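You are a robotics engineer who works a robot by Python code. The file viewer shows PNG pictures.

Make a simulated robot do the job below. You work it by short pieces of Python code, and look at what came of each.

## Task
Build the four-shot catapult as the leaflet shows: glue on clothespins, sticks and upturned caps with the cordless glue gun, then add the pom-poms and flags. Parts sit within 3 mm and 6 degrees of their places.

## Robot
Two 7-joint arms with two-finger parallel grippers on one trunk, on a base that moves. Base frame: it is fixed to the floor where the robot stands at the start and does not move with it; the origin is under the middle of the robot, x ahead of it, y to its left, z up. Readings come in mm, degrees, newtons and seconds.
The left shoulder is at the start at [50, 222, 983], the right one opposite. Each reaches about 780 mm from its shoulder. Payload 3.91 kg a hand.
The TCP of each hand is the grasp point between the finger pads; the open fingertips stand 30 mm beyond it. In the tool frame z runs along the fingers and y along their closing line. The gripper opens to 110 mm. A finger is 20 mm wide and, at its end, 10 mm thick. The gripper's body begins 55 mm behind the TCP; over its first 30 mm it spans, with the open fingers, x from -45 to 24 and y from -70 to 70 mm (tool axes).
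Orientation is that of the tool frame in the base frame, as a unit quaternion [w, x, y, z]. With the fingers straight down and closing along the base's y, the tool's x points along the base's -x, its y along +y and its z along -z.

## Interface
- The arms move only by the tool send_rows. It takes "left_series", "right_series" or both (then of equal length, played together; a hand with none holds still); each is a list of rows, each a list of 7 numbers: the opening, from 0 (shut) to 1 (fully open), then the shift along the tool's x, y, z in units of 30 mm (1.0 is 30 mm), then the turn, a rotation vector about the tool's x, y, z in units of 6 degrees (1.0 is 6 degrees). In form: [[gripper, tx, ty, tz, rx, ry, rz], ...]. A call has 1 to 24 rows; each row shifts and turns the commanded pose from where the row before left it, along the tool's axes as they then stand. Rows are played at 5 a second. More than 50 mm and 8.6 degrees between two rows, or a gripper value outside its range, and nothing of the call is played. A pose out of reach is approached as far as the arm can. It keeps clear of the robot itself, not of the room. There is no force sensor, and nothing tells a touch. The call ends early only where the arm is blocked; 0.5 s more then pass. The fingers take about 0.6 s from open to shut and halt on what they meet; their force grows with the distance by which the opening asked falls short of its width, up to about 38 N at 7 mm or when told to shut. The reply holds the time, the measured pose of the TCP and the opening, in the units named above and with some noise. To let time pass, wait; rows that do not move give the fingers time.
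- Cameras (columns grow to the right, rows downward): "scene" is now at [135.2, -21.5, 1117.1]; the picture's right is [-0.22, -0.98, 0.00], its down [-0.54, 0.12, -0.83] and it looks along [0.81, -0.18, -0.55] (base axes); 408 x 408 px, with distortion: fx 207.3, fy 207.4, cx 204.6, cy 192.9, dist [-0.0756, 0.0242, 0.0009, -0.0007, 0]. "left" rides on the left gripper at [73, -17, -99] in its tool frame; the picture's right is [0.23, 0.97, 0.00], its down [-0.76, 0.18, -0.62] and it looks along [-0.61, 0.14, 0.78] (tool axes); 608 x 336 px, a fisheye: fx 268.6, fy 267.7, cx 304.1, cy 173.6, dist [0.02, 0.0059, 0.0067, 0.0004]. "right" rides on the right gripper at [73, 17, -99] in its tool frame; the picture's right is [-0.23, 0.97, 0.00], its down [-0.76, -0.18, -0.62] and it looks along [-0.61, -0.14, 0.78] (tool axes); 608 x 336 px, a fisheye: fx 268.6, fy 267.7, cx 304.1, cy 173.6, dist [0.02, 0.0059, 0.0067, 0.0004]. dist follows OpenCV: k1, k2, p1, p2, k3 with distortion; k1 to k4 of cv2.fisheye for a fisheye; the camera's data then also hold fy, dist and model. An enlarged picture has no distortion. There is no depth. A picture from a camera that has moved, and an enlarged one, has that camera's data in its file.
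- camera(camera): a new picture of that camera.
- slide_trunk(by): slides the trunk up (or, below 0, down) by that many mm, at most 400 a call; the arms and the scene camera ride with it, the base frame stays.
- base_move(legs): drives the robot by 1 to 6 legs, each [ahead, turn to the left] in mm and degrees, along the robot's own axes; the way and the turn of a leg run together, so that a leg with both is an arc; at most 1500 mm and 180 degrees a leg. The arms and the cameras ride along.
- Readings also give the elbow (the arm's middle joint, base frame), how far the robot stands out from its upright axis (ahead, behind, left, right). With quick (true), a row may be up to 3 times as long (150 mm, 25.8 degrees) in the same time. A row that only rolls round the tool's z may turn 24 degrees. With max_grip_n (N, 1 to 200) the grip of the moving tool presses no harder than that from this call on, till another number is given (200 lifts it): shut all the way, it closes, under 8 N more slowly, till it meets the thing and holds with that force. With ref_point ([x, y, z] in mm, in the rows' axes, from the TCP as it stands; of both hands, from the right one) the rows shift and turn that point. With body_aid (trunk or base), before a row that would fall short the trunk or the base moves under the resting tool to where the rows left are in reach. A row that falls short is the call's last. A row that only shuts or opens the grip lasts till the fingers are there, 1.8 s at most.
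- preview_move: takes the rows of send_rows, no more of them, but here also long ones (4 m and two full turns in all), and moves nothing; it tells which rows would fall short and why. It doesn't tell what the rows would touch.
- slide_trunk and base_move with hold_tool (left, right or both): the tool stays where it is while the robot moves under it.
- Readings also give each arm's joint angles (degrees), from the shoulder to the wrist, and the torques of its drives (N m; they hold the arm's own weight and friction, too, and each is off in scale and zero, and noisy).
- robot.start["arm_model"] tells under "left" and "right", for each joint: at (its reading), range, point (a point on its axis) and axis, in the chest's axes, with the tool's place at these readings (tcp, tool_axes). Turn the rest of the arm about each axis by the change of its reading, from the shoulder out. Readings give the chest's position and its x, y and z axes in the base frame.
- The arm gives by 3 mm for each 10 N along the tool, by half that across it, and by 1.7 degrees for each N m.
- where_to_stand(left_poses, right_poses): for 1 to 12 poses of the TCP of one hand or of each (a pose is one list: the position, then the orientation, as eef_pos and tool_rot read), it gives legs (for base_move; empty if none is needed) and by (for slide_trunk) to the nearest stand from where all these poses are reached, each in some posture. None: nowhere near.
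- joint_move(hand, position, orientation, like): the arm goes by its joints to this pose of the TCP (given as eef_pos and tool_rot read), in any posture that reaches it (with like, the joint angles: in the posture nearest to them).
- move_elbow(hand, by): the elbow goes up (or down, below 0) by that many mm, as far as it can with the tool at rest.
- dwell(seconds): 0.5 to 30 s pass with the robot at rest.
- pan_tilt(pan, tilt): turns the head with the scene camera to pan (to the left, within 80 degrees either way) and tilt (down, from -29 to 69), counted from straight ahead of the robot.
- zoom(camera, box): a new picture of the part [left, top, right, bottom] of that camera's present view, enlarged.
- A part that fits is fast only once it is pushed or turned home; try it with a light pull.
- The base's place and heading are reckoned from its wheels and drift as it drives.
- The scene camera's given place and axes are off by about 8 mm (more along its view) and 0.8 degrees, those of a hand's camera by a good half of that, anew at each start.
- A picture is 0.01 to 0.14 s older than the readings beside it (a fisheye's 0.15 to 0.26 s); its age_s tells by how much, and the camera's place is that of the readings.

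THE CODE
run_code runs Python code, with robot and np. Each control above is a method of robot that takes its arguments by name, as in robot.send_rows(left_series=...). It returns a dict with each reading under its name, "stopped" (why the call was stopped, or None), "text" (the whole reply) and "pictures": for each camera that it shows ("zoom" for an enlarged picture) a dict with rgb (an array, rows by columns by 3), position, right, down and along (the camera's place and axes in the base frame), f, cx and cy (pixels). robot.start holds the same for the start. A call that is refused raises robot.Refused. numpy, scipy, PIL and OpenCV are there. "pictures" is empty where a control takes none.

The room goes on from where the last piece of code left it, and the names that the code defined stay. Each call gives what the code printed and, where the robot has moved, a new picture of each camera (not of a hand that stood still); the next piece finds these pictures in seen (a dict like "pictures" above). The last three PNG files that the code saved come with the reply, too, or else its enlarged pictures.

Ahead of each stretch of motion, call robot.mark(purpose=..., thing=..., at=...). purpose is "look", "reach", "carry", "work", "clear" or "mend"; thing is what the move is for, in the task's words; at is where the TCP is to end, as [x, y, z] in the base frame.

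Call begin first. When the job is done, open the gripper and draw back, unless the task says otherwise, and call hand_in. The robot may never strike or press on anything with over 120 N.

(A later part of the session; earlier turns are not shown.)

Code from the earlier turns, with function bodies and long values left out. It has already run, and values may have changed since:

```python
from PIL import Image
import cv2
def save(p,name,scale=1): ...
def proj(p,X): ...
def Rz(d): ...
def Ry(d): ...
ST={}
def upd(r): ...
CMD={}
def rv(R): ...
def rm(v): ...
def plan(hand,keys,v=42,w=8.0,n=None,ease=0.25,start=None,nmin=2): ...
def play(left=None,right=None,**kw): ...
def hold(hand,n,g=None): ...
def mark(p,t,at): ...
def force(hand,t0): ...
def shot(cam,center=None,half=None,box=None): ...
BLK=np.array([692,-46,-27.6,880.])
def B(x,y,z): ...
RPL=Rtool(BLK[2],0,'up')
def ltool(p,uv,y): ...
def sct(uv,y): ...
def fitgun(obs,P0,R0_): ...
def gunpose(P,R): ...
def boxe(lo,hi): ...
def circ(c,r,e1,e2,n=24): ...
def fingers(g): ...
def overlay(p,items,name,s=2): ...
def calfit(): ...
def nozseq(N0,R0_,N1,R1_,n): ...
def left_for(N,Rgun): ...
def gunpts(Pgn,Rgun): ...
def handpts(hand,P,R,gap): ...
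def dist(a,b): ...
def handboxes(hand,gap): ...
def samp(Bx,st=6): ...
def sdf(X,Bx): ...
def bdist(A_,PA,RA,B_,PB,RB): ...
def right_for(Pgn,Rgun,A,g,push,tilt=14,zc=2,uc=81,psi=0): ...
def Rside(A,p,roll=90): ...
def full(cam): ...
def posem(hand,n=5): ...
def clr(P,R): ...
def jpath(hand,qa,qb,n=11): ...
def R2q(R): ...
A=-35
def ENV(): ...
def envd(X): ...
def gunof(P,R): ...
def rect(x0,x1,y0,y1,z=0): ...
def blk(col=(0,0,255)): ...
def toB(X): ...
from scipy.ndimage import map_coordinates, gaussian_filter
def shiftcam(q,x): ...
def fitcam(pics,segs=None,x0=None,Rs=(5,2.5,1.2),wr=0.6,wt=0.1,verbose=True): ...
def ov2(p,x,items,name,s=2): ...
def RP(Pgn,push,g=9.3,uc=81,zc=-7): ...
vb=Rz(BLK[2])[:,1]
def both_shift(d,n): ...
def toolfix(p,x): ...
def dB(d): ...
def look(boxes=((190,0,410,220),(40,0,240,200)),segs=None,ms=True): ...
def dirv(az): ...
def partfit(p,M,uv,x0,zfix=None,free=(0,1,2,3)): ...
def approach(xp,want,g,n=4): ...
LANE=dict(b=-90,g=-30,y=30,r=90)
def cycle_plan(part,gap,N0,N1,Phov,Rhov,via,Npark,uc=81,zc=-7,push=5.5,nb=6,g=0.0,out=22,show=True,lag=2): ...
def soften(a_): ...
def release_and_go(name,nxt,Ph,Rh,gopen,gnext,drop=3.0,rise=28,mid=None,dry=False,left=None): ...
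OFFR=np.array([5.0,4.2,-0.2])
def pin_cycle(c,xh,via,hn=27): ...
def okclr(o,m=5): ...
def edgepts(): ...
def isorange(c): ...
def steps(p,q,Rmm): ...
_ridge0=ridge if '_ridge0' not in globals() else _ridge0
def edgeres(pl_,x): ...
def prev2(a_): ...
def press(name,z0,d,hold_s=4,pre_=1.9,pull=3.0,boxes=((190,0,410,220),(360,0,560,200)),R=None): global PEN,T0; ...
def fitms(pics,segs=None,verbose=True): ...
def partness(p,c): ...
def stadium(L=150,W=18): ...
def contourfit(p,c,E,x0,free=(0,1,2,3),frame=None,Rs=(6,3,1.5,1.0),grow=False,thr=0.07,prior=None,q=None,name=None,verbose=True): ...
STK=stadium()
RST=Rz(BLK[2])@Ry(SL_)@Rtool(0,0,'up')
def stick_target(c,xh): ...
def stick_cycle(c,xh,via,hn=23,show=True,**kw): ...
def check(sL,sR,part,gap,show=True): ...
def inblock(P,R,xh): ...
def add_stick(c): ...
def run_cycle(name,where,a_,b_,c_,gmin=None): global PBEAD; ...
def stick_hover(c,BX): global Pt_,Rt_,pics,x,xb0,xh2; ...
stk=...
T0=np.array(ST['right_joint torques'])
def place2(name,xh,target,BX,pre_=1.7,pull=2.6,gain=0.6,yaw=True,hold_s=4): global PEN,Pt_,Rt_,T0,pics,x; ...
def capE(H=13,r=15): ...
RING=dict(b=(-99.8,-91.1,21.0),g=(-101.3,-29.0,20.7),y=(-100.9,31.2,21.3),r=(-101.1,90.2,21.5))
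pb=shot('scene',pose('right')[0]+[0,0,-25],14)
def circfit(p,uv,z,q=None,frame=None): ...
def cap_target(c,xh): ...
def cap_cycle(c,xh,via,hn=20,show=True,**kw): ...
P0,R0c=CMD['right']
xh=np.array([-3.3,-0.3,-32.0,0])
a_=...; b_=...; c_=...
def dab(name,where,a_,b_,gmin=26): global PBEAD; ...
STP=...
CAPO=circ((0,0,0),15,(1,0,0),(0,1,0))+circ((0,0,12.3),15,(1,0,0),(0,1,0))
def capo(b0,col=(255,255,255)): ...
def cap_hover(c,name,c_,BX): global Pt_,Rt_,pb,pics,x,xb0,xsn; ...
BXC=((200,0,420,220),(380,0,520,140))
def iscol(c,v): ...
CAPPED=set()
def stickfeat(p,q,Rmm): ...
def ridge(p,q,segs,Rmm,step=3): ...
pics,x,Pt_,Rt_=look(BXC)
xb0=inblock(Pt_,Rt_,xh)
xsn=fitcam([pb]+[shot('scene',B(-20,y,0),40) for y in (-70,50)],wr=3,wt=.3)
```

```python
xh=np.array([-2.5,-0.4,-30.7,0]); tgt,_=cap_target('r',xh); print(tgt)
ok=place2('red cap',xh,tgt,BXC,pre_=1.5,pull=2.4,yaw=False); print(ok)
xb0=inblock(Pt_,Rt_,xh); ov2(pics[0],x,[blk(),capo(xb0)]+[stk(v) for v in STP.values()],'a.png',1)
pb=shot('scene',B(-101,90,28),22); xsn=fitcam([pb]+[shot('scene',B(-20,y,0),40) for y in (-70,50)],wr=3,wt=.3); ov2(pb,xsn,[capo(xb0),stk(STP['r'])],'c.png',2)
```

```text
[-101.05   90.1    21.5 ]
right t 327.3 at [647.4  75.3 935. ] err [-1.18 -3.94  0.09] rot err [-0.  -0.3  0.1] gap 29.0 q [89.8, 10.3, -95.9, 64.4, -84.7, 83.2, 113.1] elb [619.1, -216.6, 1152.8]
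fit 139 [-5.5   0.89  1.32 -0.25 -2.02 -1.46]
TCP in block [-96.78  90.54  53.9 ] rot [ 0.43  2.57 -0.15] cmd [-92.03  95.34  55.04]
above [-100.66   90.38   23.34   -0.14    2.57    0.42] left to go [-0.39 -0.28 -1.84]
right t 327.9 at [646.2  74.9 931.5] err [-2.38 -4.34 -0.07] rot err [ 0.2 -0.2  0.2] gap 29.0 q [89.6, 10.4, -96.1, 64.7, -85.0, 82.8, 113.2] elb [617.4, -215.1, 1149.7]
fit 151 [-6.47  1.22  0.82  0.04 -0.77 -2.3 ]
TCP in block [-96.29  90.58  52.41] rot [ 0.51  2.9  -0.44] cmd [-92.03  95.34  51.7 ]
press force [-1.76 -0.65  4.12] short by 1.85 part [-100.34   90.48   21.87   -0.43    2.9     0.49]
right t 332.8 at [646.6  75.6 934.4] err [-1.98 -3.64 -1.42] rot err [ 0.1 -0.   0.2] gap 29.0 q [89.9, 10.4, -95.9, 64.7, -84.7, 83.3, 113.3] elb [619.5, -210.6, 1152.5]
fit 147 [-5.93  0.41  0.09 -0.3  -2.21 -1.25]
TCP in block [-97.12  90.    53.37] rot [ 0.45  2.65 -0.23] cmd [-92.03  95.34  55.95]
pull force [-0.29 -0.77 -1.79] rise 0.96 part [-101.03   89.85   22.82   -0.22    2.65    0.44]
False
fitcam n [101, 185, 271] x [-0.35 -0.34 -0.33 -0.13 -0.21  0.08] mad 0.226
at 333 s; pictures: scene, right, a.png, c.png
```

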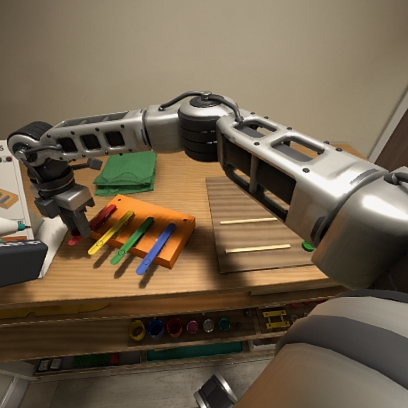

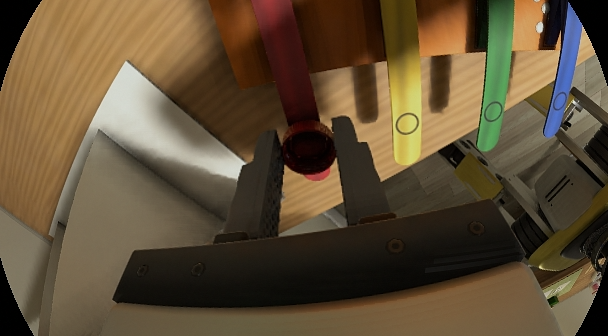

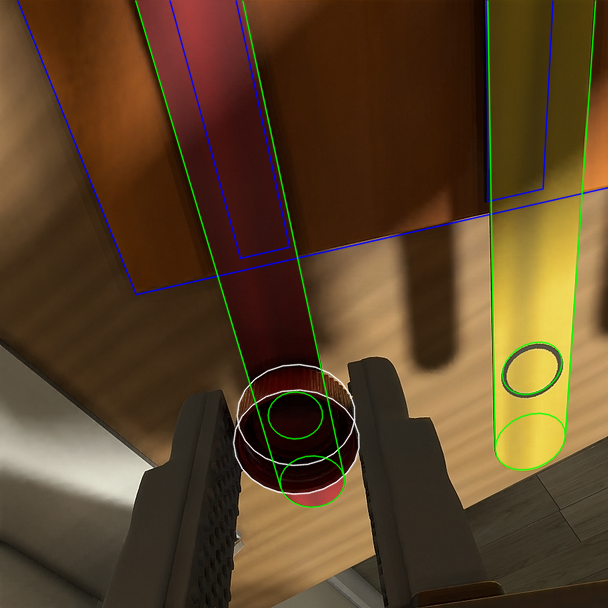

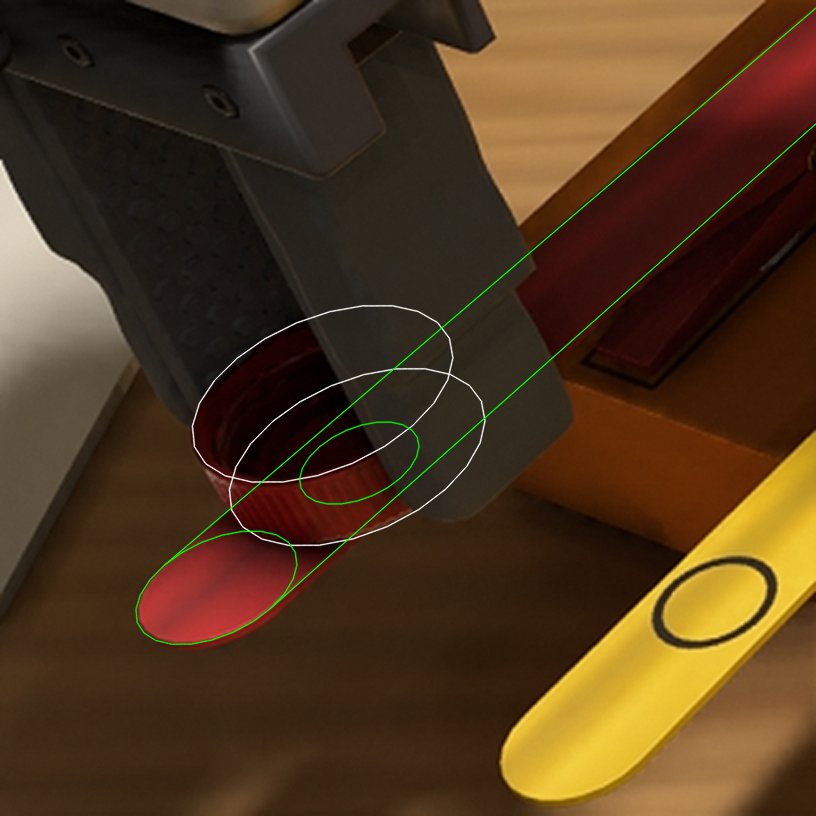

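```python
P0,R0c=CMD['right']; z1=toB(Pt_)[2]; pb0=pb
play(right=plan('right',[(P0+[0,0,1.8],R0c)],n=2)); print(force('right',T0)); pics,x,Pt_,Rt_=look(BXC); print('rise',toB(Pt_)[2]-z1)
pb=shot('scene',B(-101,90,28),22); save(np.hstack([pb0['rgb'],pb['rgb']]),'c.png',1.5)
```

```text
right t 333.3 at [645.6  74.3 936.5] err [-2.98 -4.94 -1.12] rot err [ 0.1 -0.   0.2] gap 29.0 q [90.1, 10.4, -95.7, 64.7, -84.5, 83.5, 113.3] elb [618.2, -218.8, 1153.4]
[-0.44  0.14 -1.21]
fit 142 [-7.23  1.27 -1.36 -0.59 -2.71 -1.17]
TCP in block [-97.96  89.86  54.12] rot [ 0.39  2.45 -0.16] cmd [-92.03  95.34  57.75]
rise 0.746322706776823
at 333 s; pictures: scene, c.png
```

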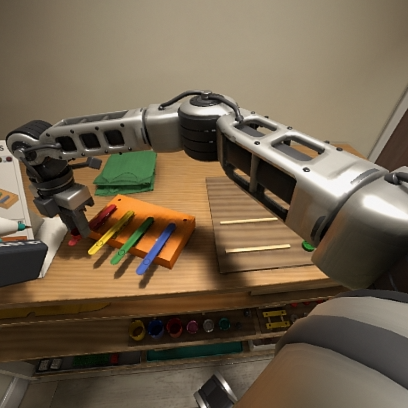

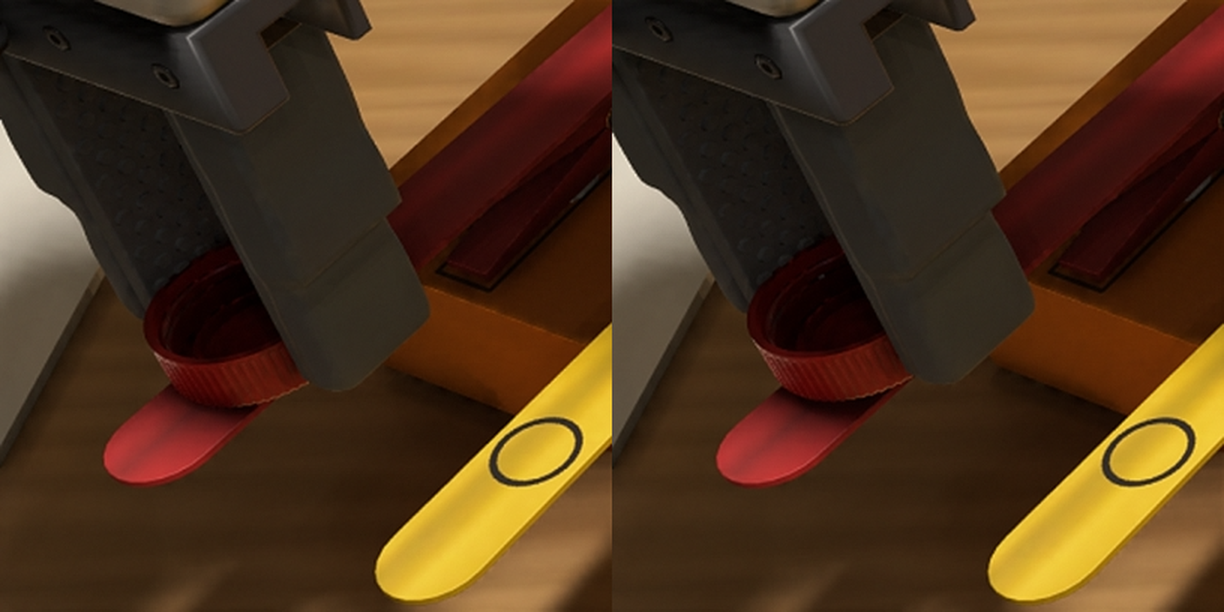

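```python
P0,R0c=CMD['right']; Pe=P0.copy(); Pe[2]=BLK[3]+49.5
mark('work','red cap',Pe)
play(right=plan('right',[(Pe,R0c)],n=3)); print(force('right',T0)); pics,x,Pt_,Rt_=look(BXC); print(inblock(Pt_,Rt_,xh))
pb1=shot('scene',B(-101,90,28),22); save(np.hstack([pb['rgb'],pb1['rgb']]),'c.png',1.5)
```

```text
right t 334.3 at [646.2  75.8 928.4] err [-2.38 -3.44 -0.97] rot err [ 0.1 -0.   0.2] gap 29.0 q [89.3, 10.2, -96.1, 64.4, -85.0, 82.7, 113.2] elb [618.6, -214.8, 1145.4]
[-2.01 -1.64  2.08]
fit 136 [-5.28  1.5   2.13 -0.11 -1.81 -1.81]
TCP in block [-97.48  90.39  49.76] rot [ 0.52  2.65 -0.41] cmd [-92.03  95.34  49.5 ]
[-101.4    90.29   19.21   -0.4     2.65    0.51]
at 334 s; pictures: scene, right, c.png
```

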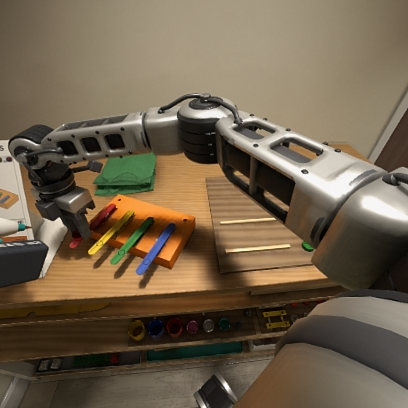

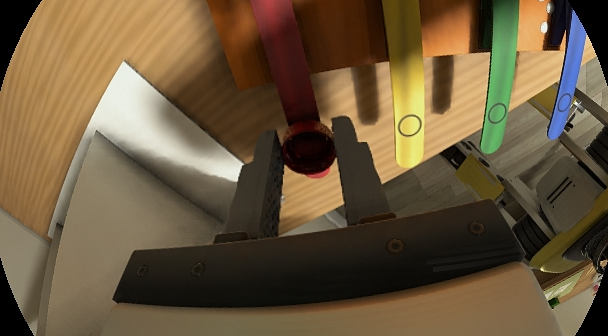

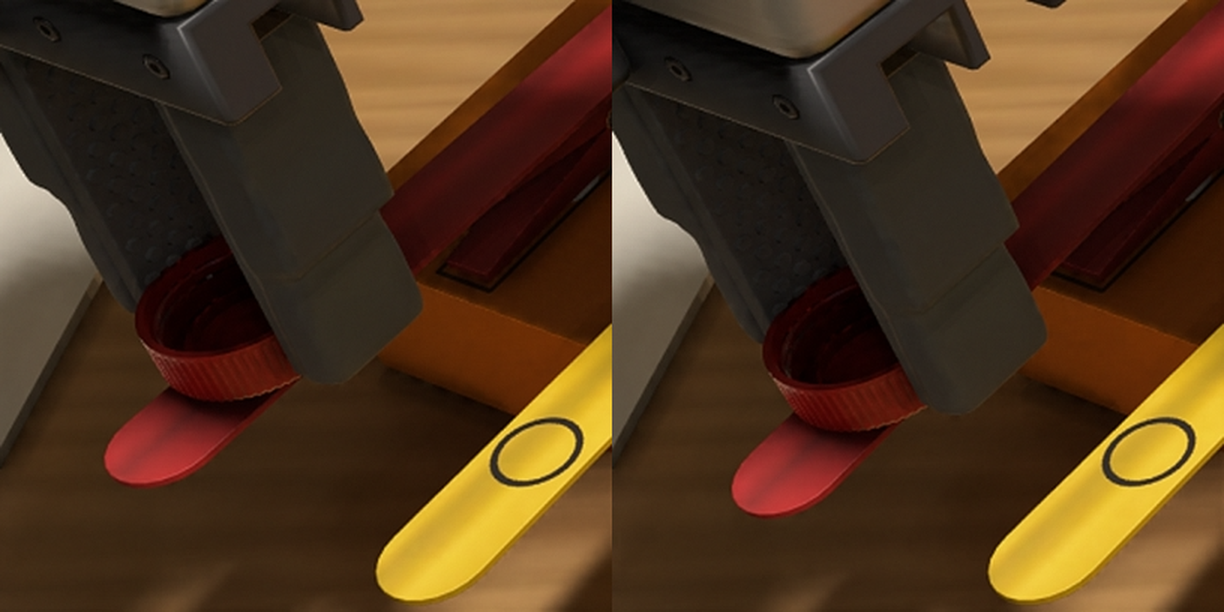

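```python
P0,R0c=CMD['right']; Pe=P0.copy(); Pe[2]=BLK[3]+54.0
play(right=plan('right',[(Pe,R0c)],n=2)); print(force('right',T0))
pb2=shot('scene',B(-101,90,28),22)
upd(robot.dwell(seconds=6))
pb3=shot('scene',B(-101,90,28),22); save(np.hstack([pb['rgb'],pb3['rgb']]),'c.png',1.5)
pl_=shot('left',box=(200,0,330,100)); save(pl_,'b.png',1)
```

```text
right t 335.1 at [646.4  75.4 932. ] err [-2.18 -3.84 -1.87] rot err [ 0.1 -0.   0.2] gap 29.0 q [89.6, 10.3, -95.9, 64.3, -84.8, 83.1, 113.1] elb [619.6, -215.3, 1147.7]
[-0.42 -1.33 -0.9 ]
at 341 s; pictures: scene, right, c.png, b.png
```

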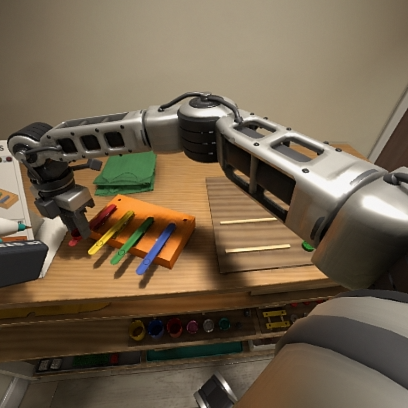

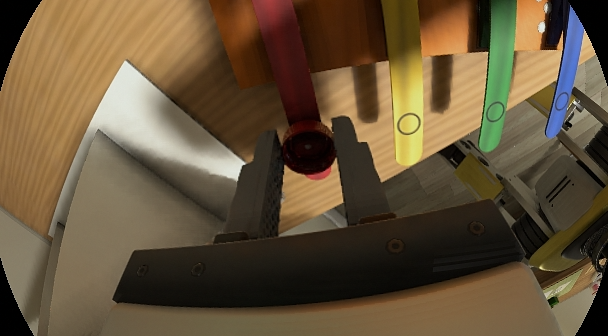

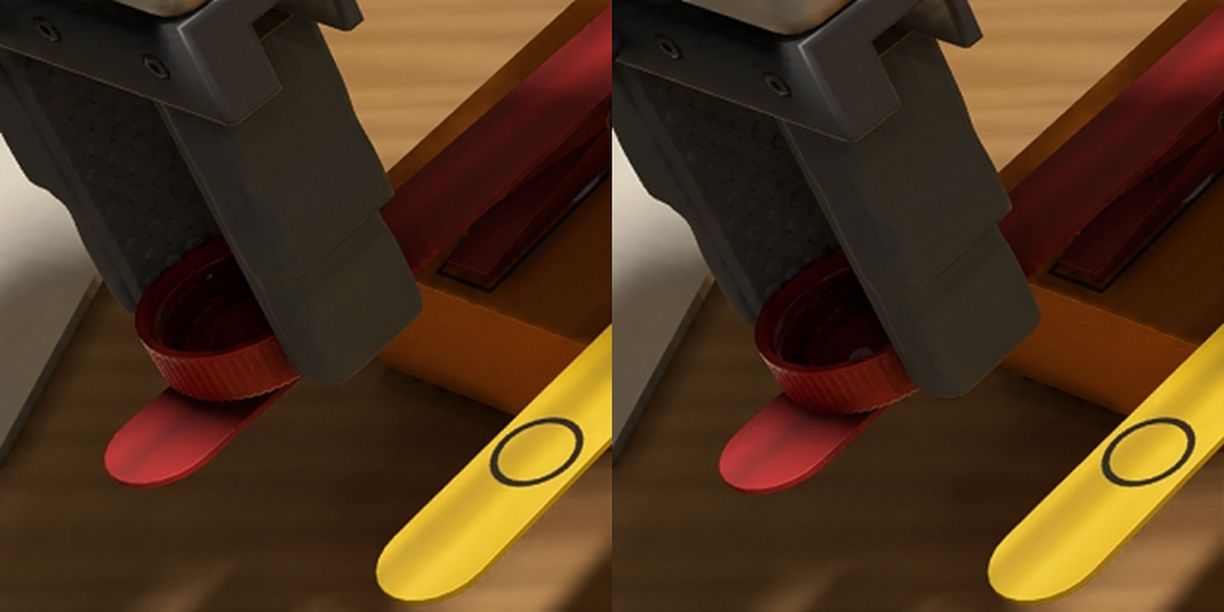

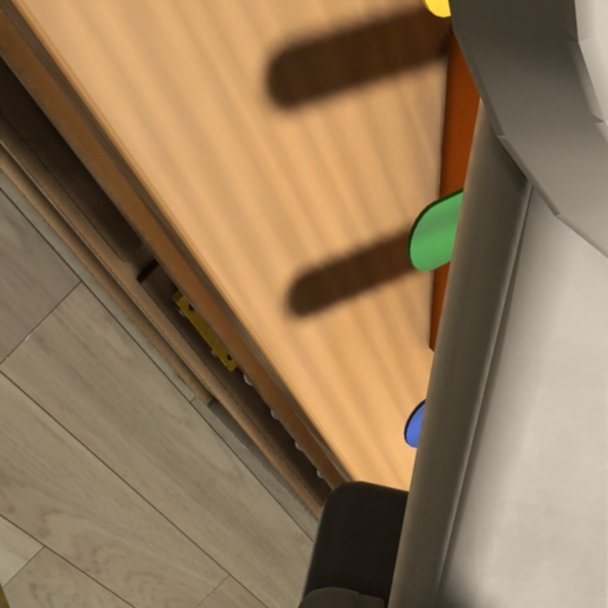

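```python
pin_=shot('right',box=(270,110,350,190))
P0,R0c=CMD['right']; Pe=P0.copy(); Pe[2]=BLK[3]+58.2
play(right=plan('right',[(Pe,R0c)],n=2)); print(force('right',T0))
pb4=shot('scene',B(-101,90,28),22); save(np.hstack([pb['rgb'],pb4['rgb']]),'c.png',1.5)
pin2=shot('right',box=(270,110,350,190)); save(np.hstack([pin_['rgb'],pin2['rgb']]),'b.png',1)
```

```text
right t 341.9 at [648.   76.1 935.5] err [-0.58 -3.14 -2.57] rot err [ 0.1 -0.   0.2] gap 29.0 q [90.0, 10.3, -95.7, 64.4, -84.6, 83.4, 113.1] elb [620.1, -213.8, 1149.7]
[-0.3  -2.18 -0.19]
at 342 s; pictures: scene, right, c.png, b.png
```

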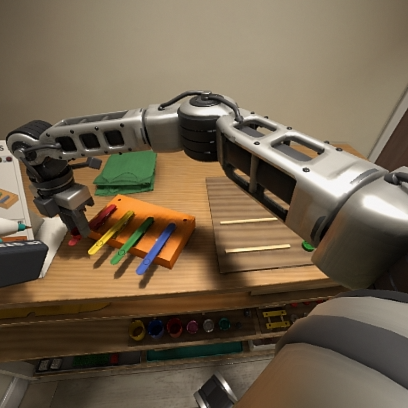

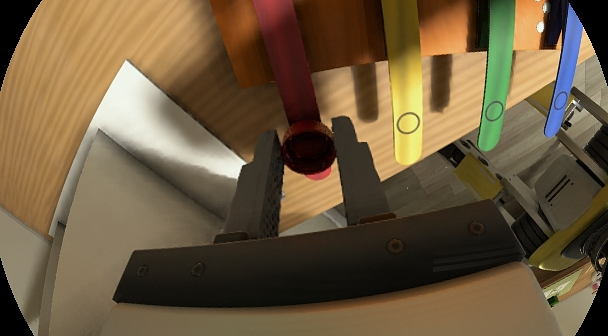

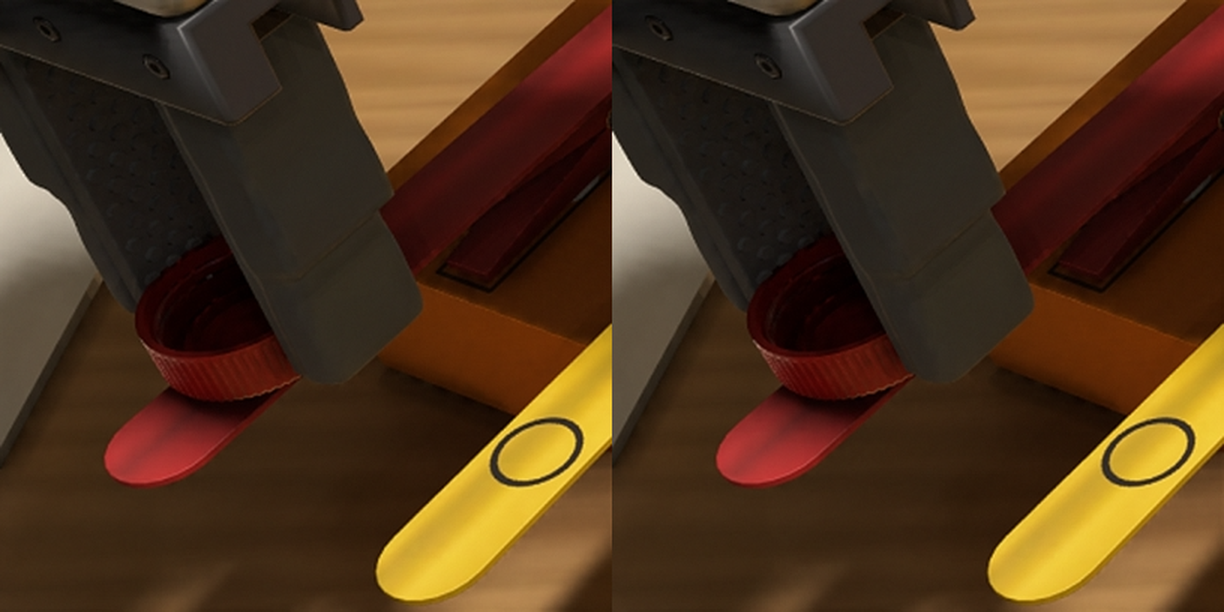

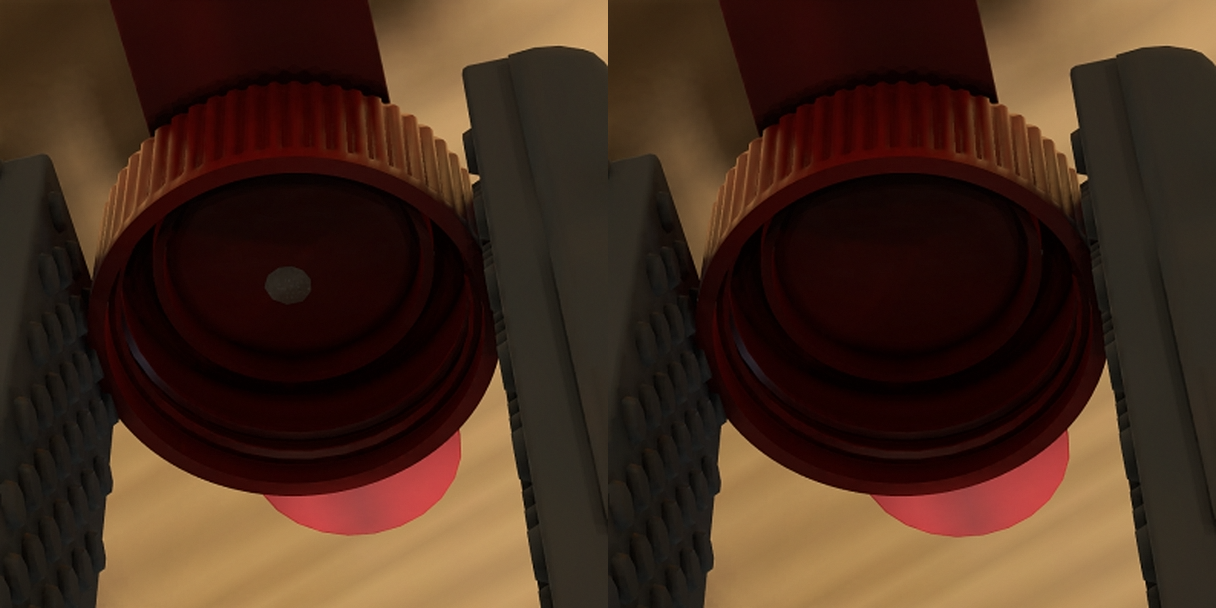

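```python
xh=np.array([-3.3,-0.4,-32.2,0])
def cap_cycle(c,xh,via,hn=20,show=True,x0=-4.0,x1=6.0,direct=False,uc=88,push=5.5):
    t,Pp=cap_target(c,xh); Phov=Pp+[0,0,5.5]+dB(OFFR); r_=RING[c]; N0=B(r_[0]+x0,r_[1]-0.8,r_[2]+hn); N1=B(r_[0]+x1,r_[1]-0.8,r_[2]+hn-.5)
    a_,b_,c_,o_=cycle_plan('cap',29,N0,N1,Phov,RST,via,B(-155,min(max(r_[1]+40,5),115),100),nb=3,show=show,out=14,uc=uc,lag=3,push=push)
    if direct:
        Pa,Ra,_=a_[1][-1]; P0,R0c=CMD['right']
        sR=plan('right',[(P0+[0,0,14]-8*vb,R0c@rm(.15*rv(R0c.T@Ra)),0),(Pa+16*dirv(A)+[0,0,1],Ra,0),(Pa,Ra,0)],v=30)
        sL=[x for i,x in enumerate(a_[0]) if np.linalg.norm(x[0]-CMD['left'][0])>0.01]
        sL=hold('left',max(0,len(sR)+3-len(sL)))+sL; a_=(sL,sR+[sR[-1]]*(len(sL)-len(sR)))
    a_=soften(a_); b_=tuple([s[0]]*2+s+[s[-1]]*4 for s in b_)
    o_=check(a_[0]+b_[0]+c_[0],a_[1]+b_[1]+c_[1],'cap',29,show=direct)
    return a_,b_,c_,o_
a_,b_,c_,o_=cap_cycle('r',xh,[],show=False,direct=True,x0=-4.5,x1=6.0); print(np.round(o_.min(0)))
t=prev2((a_[0]+b_[0]+c_[0],a_[1]+b_[1]+c_[1])); print(t)
if okclr(o_,2.5) and 'every row' in t:
    mark('mend','red cap',a_[1][-1][0]); r=play(left=a_[0]+b_[0],right=a_[1]+b_[1])
    PBEAD=shot('right',box=(100,0,240,140)); save(PBEAD,'b.png',1)
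```

```text
rows 10 4 8 track err 0.0 0.0 [  60.   46.  -43.  111.  108.  -80. -107.] [  93.    9. -101.   64.  -80.   81.  113.]
gun-env      80  80  80  80  69  44  26  20  17  15  15  15  15  15  15  15  15  15  15  15  24  45  69  80  80  80  80  80
fing-env     15  23  30  36  44  51  51  51  51  51  51  51  51  49  45  43  43  43  43  43  43  43  39  33  29  23  12   8
part-env     12  19  25  30  39  45  45  45  45  45  45  45  45  43  39  38  38  38  38  38  38  38  33  28  25  19   9   4
fing-gun     54  53  46  51  42  12   9   9   9   9   9   9   9   9   9   9   9   9   9   9  10  12  47  52  53  58  56  54
fing-trig    99  99  99  90  69  36   9   2  -2  -4  -4  -4  -4  -4  -4  -4  -4  -4  -4  -4   7  37  74  98  99  99  99  99
part-gun     68  60  56  65  51  29  20  17  16  15  15  15  15  15  15  15  15  15  15  15  19  28  56  64  60  64  71  75
body-gun     33  43  54  37  29  24  23  23  23  23  23  23  23  23  23  23  23  23  23  23  23  23  31  47  58  47  34  28
fing-Lhand   99  99  99  99  86  52  26  19  14  12  12  12  12  12  12  12  12  12  12  12  24  54  92  99  99  99  99  99
body-Lhand   91  93  82  69  51  25  17  17  17  17  17  17  17  17  17  17  17  17  17  17  17  25  57  79  91  97  93  89
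[15.  8.  4.  9. -4. 15. 23. 12. 17.]
every row is in reach
left t 345.9 at [ 520.6   60.6 1010.2] err [-1.27  2.14  1.79] rot err [ 0.2 -0.1  0.3] gap 26.7 q [44.4, 24.0, -31.9, 108.2, 84.3, -90.6, -105.5] elb [224.8, 235.1, 966.2]
right t 345.9 at [566.7  43.5 964.9] err [-0.43 -4.26 -1.47] rot err [-0.2  0.1 -0. ] gap 29.0 q [84.4, 27.1, -86.4, 88.6, -70.8, 72.9, 125.2] elb [643.0, -297.5, 1126.5]
at 346 s; pictures: scene, right, left, b.png
```

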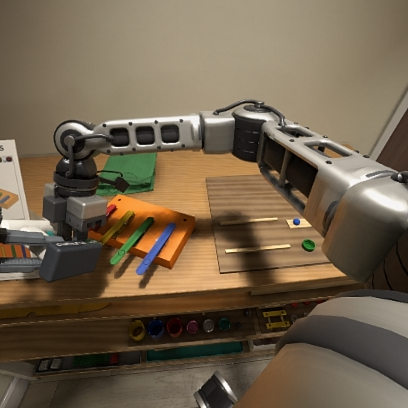

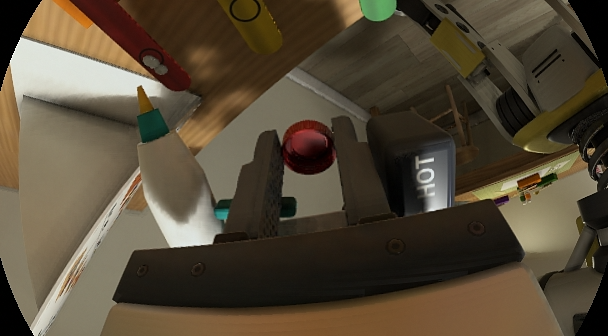

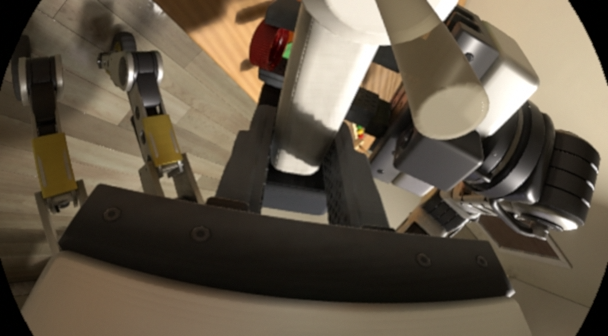

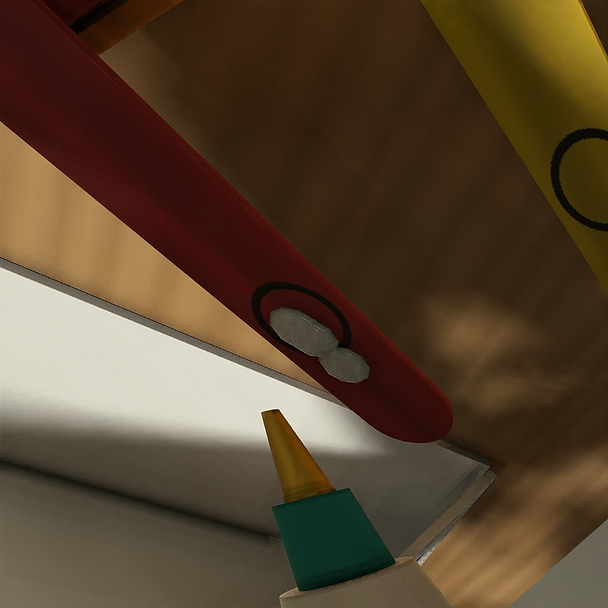

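```python
PIV=np.array([-26.,0,7.])
def defl(v,th):
    p=PIV+Ry(-th)@(np.array([v[0],0,v[2]])-PIV); return (p[0],v[1],p[2],v[3],v[4]-th)
CAPO=circ((0,0,0),14.8,(1,0,0),(0,1,0))+circ((0,0,12.0),15,(1,0,0),(0,1,0))
ims=[]
for xc in (-100,-101.5):
    ov2(pb3,xsn,[capo((xc,90.3,20.7,0,2.6)),stk(defl(STP['r'],0.8))],'t.png',3); ims.append(np.array(Image.open('t.png'))[450:1050,150:750])
save(np.hstack(ims),'a.png')
```

```text
at 346 s; pictures: t.png, a.png
```

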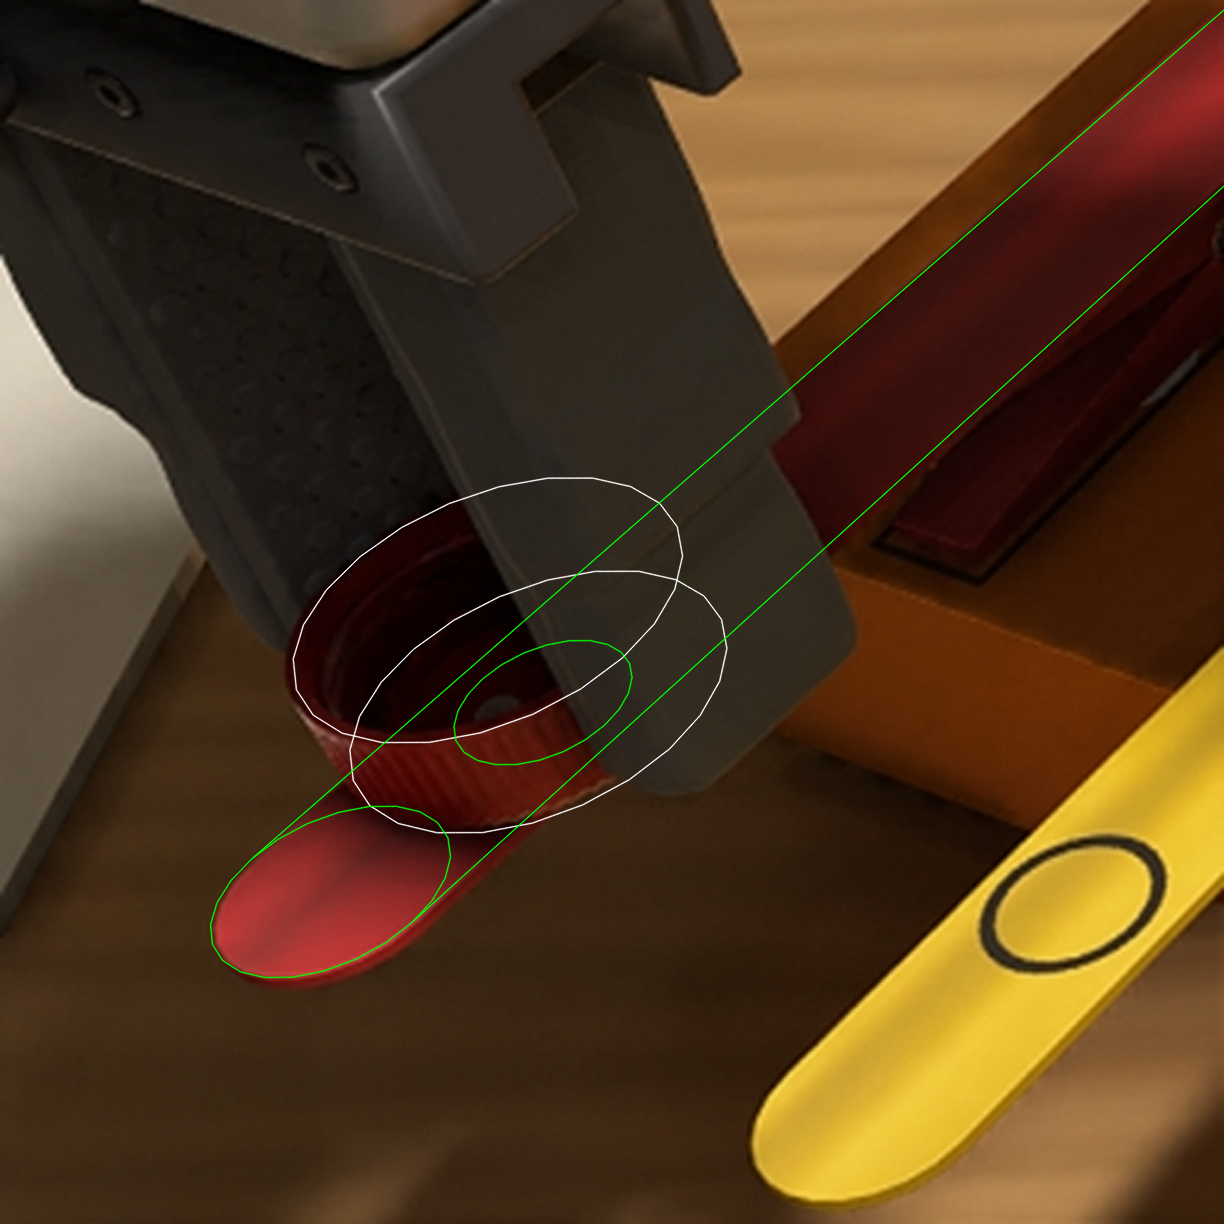

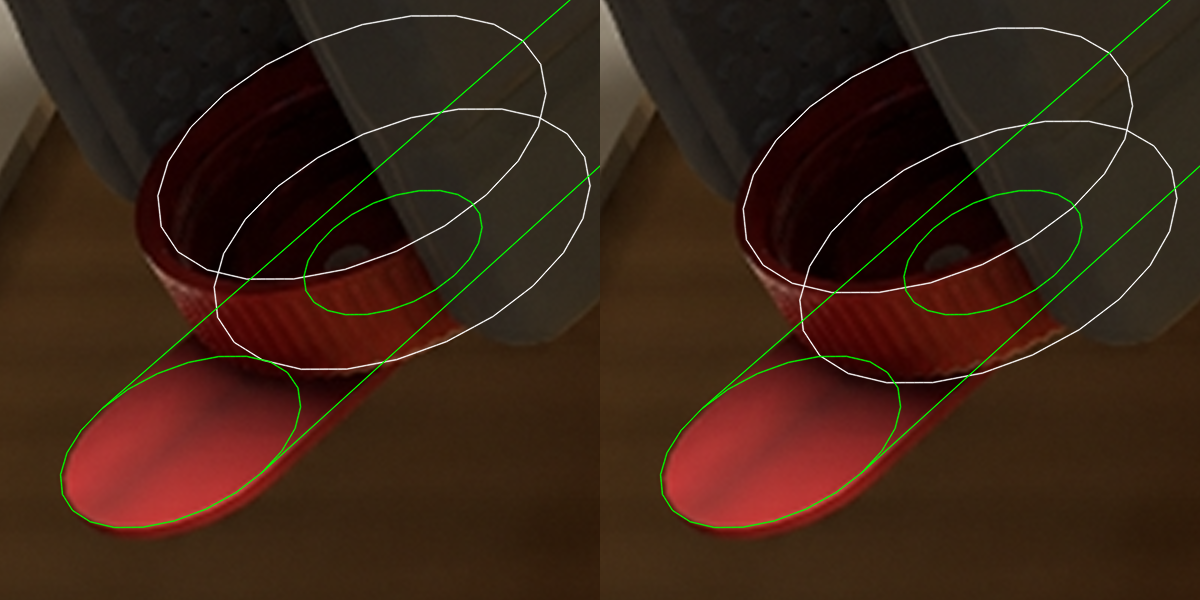

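```python
xh=np.array([-3.2,-0.3,-32.4,0])
CAPPED.add('r')
def cap_hover(c,name,c_,BX,purpose='carry'):
    global pics,x,Pt_,Rt_,xb0,pb,xsn
    mark(purpose,name,c_[1][-1][0]); r=play(left=c_[0],right=c_[1])
    pics,x,Pt_,Rt_=look(BX); xb0=inblock(Pt_,Rt_,xh); print(xb0)
    ov2(pics[0],x,[blk(),capo(xb0)]+[stk(v) for v in STP.values()],'a.png',1)
    pb=shot('scene',B(-101,LANE[c],28),22); xsn=fitcam([pb]+[shot('scene',B(-20,y,0),40) for y in (-70,50)],wr=3,wt=.3); ov2(pb,xsn,[capo(xb0),stk(STP[c])],'c.png',2)
cap_hover('r','red cap',c_,BXC,'mend')
```

```text
left t 348.0 at [ 479.8  107.4 1069.5] err [-0.34 -1.08  2.09] rot err [ 0.1 -0.1  0. ] gap 26.7 q [48.8, 30.9, -23.4, 110.4, 95.7, -97.8, -103.2] elb [208.8, 261.6, 995.7]
right t 348.0 at [648.6  74.6 936.9] err [-0.65 -3.58 -1.73] rot err [-0.2 -0.2  0.2] gap 29.0 q [90.4, 10.3, -96.5, 64.4, -84.2, 83.3, 112.9] elb [618.4, -215.1, 1153.9]
fit 142 [-6.82  0.42 -0.45 -0.15 -1.56 -1.52]
TCP in block [-95.64  90.17  56.43] rot [ 0.25  2.53 -0.08] cmd [-90.96  94.7   58.77]
[-100.27   90.02   24.21   -0.07    2.53    0.24]
fitcam n [98, 180, 269] x [-0.17 -0.31 -0.07 -0.14 -0.12 -0.01] mad 0.211
at 348 s; pictures: scene, right, left, a.png, c.png
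```

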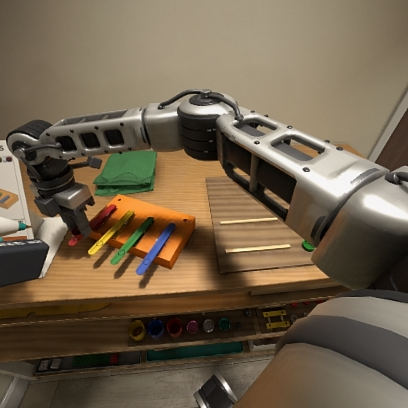

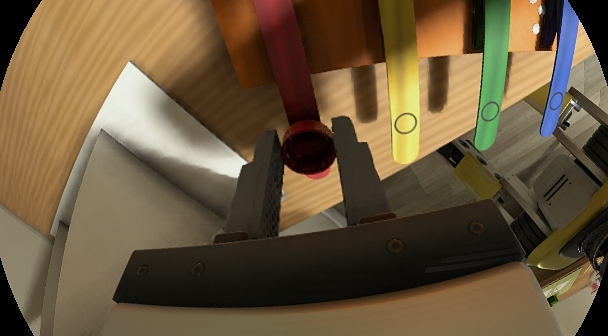

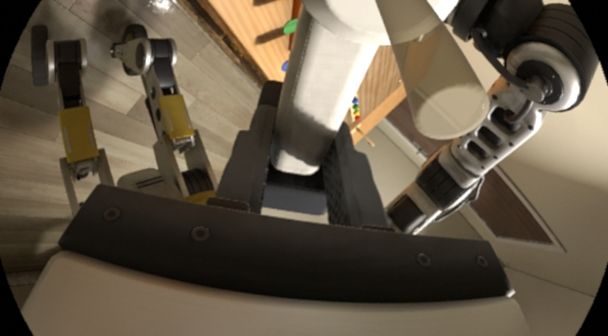

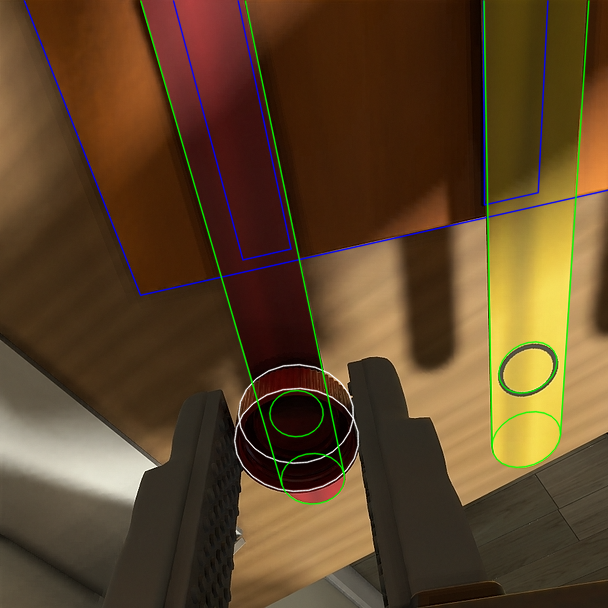

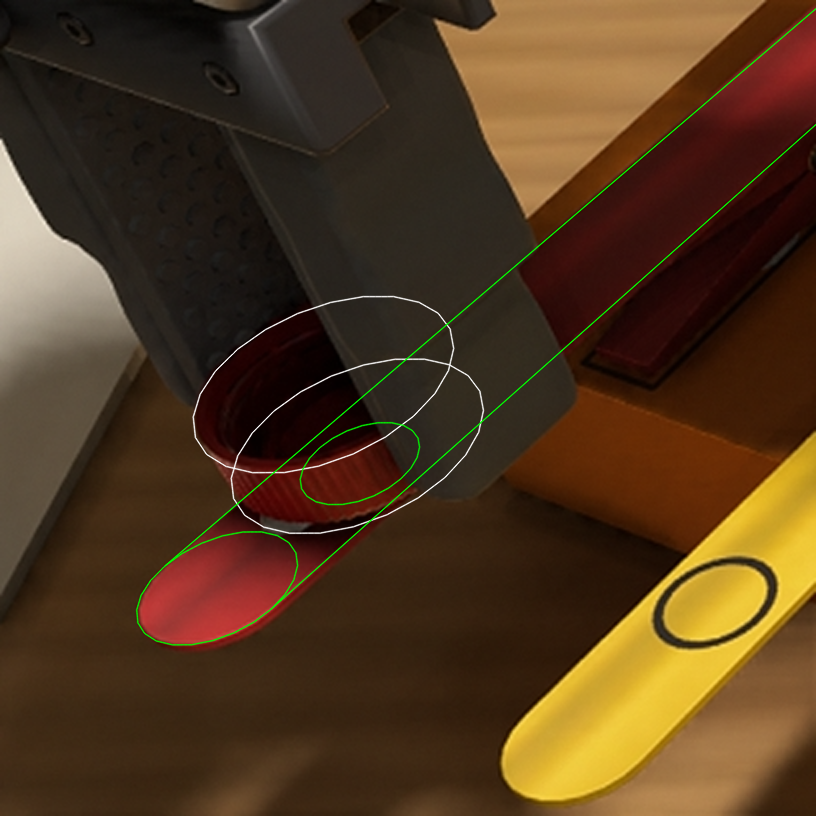

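```python
def arc(P1,R1,c,th):
    piv=B(PIV[0],LANE[c],PIV[2])+dB(OFFR); Rr=Rz(BLK[2])@Ry(-th)@Rz(-BLK[2]); return piv+Rr@(P1-piv),Rr@R1,0.0
def cap_press(c,name,d,th=5.0,purpose='work'):
    global PC1,RC1,T0
    T0=np.array(ST['right_joint torques']); P0,R0c=CMD['right']; PC1=P0+dB(d); RC1=R0c
    s=[(P0+dB(np.array(d)*[1,1,.35]),R0c,0.0),(PC1,R0c,0.0)]+[arc(PC1,RC1,c,th*f) for f in (.4,.8,1)]
    mark(purpose,name,s[-1][0]); play(right=s); print(force('right',T0))
    pb=shot('scene',B(-101,LANE[c],28),22); xsn=fitcam([shot('scene',B(0,y,0),36) for y in (-70,-10,50) if abs(y-LANE[c])>50],wr=3,wt=.3,verbose=False)
    v=defl(STP[c],th); t,_=cap_target(c,xh); t=defl((*t,0,3.2),th); ov2(pb,xsn,[capo(t),stk(v)],'c.png',2)
    pin_=shot('right',box=(270,110,350,190)); save(pin_,'b.png',1)
cap_press('r','red cap',[-0.95,0.25,55.0-58.77],purpose='mend')
```

```text
right t 349.5 at [641.6  77.4 926.2] err [-3.42 -3.22 -2.3 ] rot err [ 0.  -0.2  0.2] gap 29.0 q [90.8, 8.4, -99.0, 65.7, -87.4, 83.1, 116.6] elb [611.2, -207.0, 1152.4]
[0.34 1.21 1.58]
at 349 s; pictures: scene, right, c.png, b.png
```

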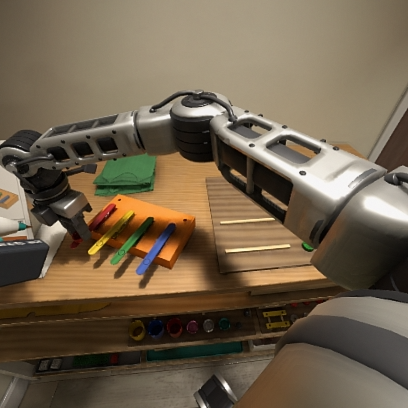

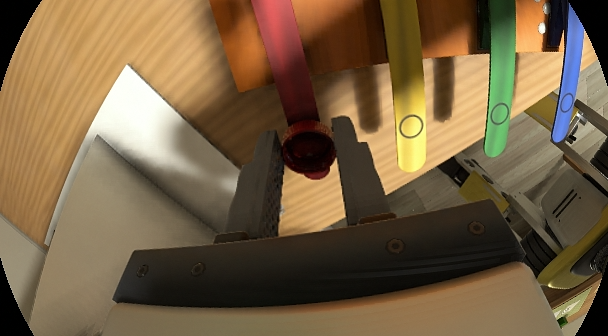

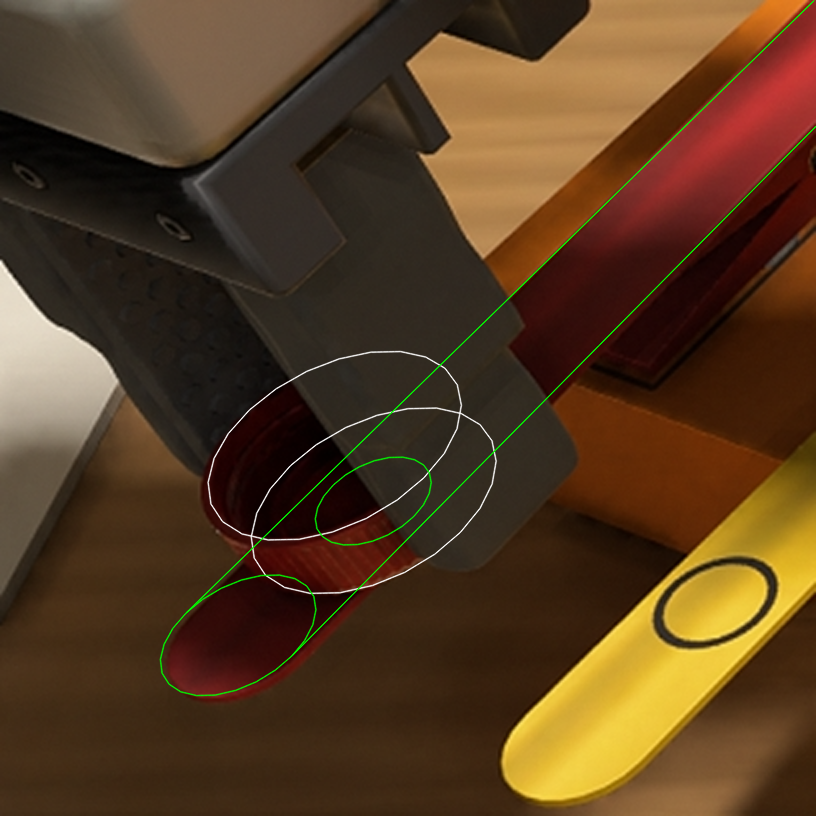

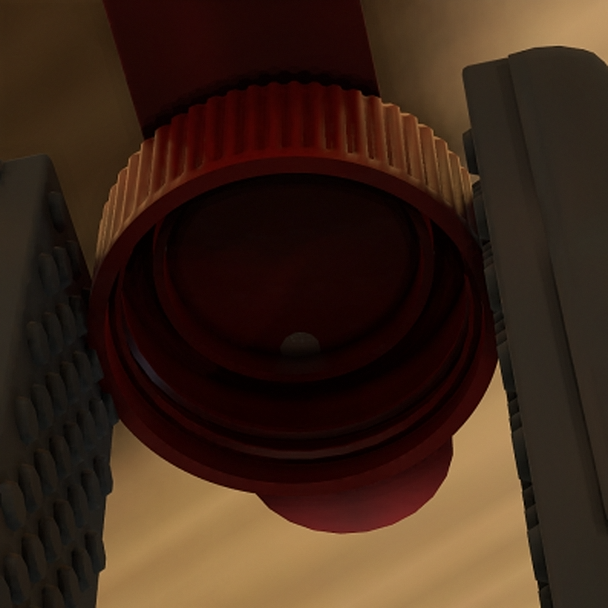

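```python
ims=[]
for i in range(5):
    upd(robot.dwell(seconds=2)); ims.append(cv2.resize(shot('right',box=(270,110,350,190))['rgb'].astype(np.uint8),(400,400)))
def cap_pull(c,th=5.0,up=3.2):
    s=[arc(PC1,RC1,c,th*f) for f in (.6,.2)]+[(PC1+[0,0,1],RC1,0.0),(PC1+[0,0,up],RC1,0.0)]
    play(right=s); print(force('right',T0))
    pb=shot('scene',B(-101,LANE[c],28),22); xsn=fitcam([shot('scene',B(0,y,0),36) for y in (-70,-10,50) if abs(y-LANE[c])>50],wr=3,wt=.3,verbose=False)
    t,_=cap_target(c,xh); ov2(pb,xsn,[capo((*t,0,3.2)),stk(STP[c])],'c.png',2); return shot('right',box=(270,110,350,190))
p_=cap_pull('r'); ims.append(cv2.resize(p_['rgb'].astype(np.uint8),(400,400)))
save(np.vstack([np.hstack(ims[:3]),np.hstack(ims[3:])]),'b.png')
```

```text
right t 360.5 at [645.2  76.3 934.2] err [-3.32 -2.54 -3.86] rot err [-0.2  0.   0.1] gap 29.0 q [90.2, 10.2, -96.4, 64.5, -84.1, 83.2, 113.4] elb [617.6, -211.8, 1153.0]
[ 0.77  0.94 -2.89]
at 360 s; pictures: scene, right, c.png, b.png
```

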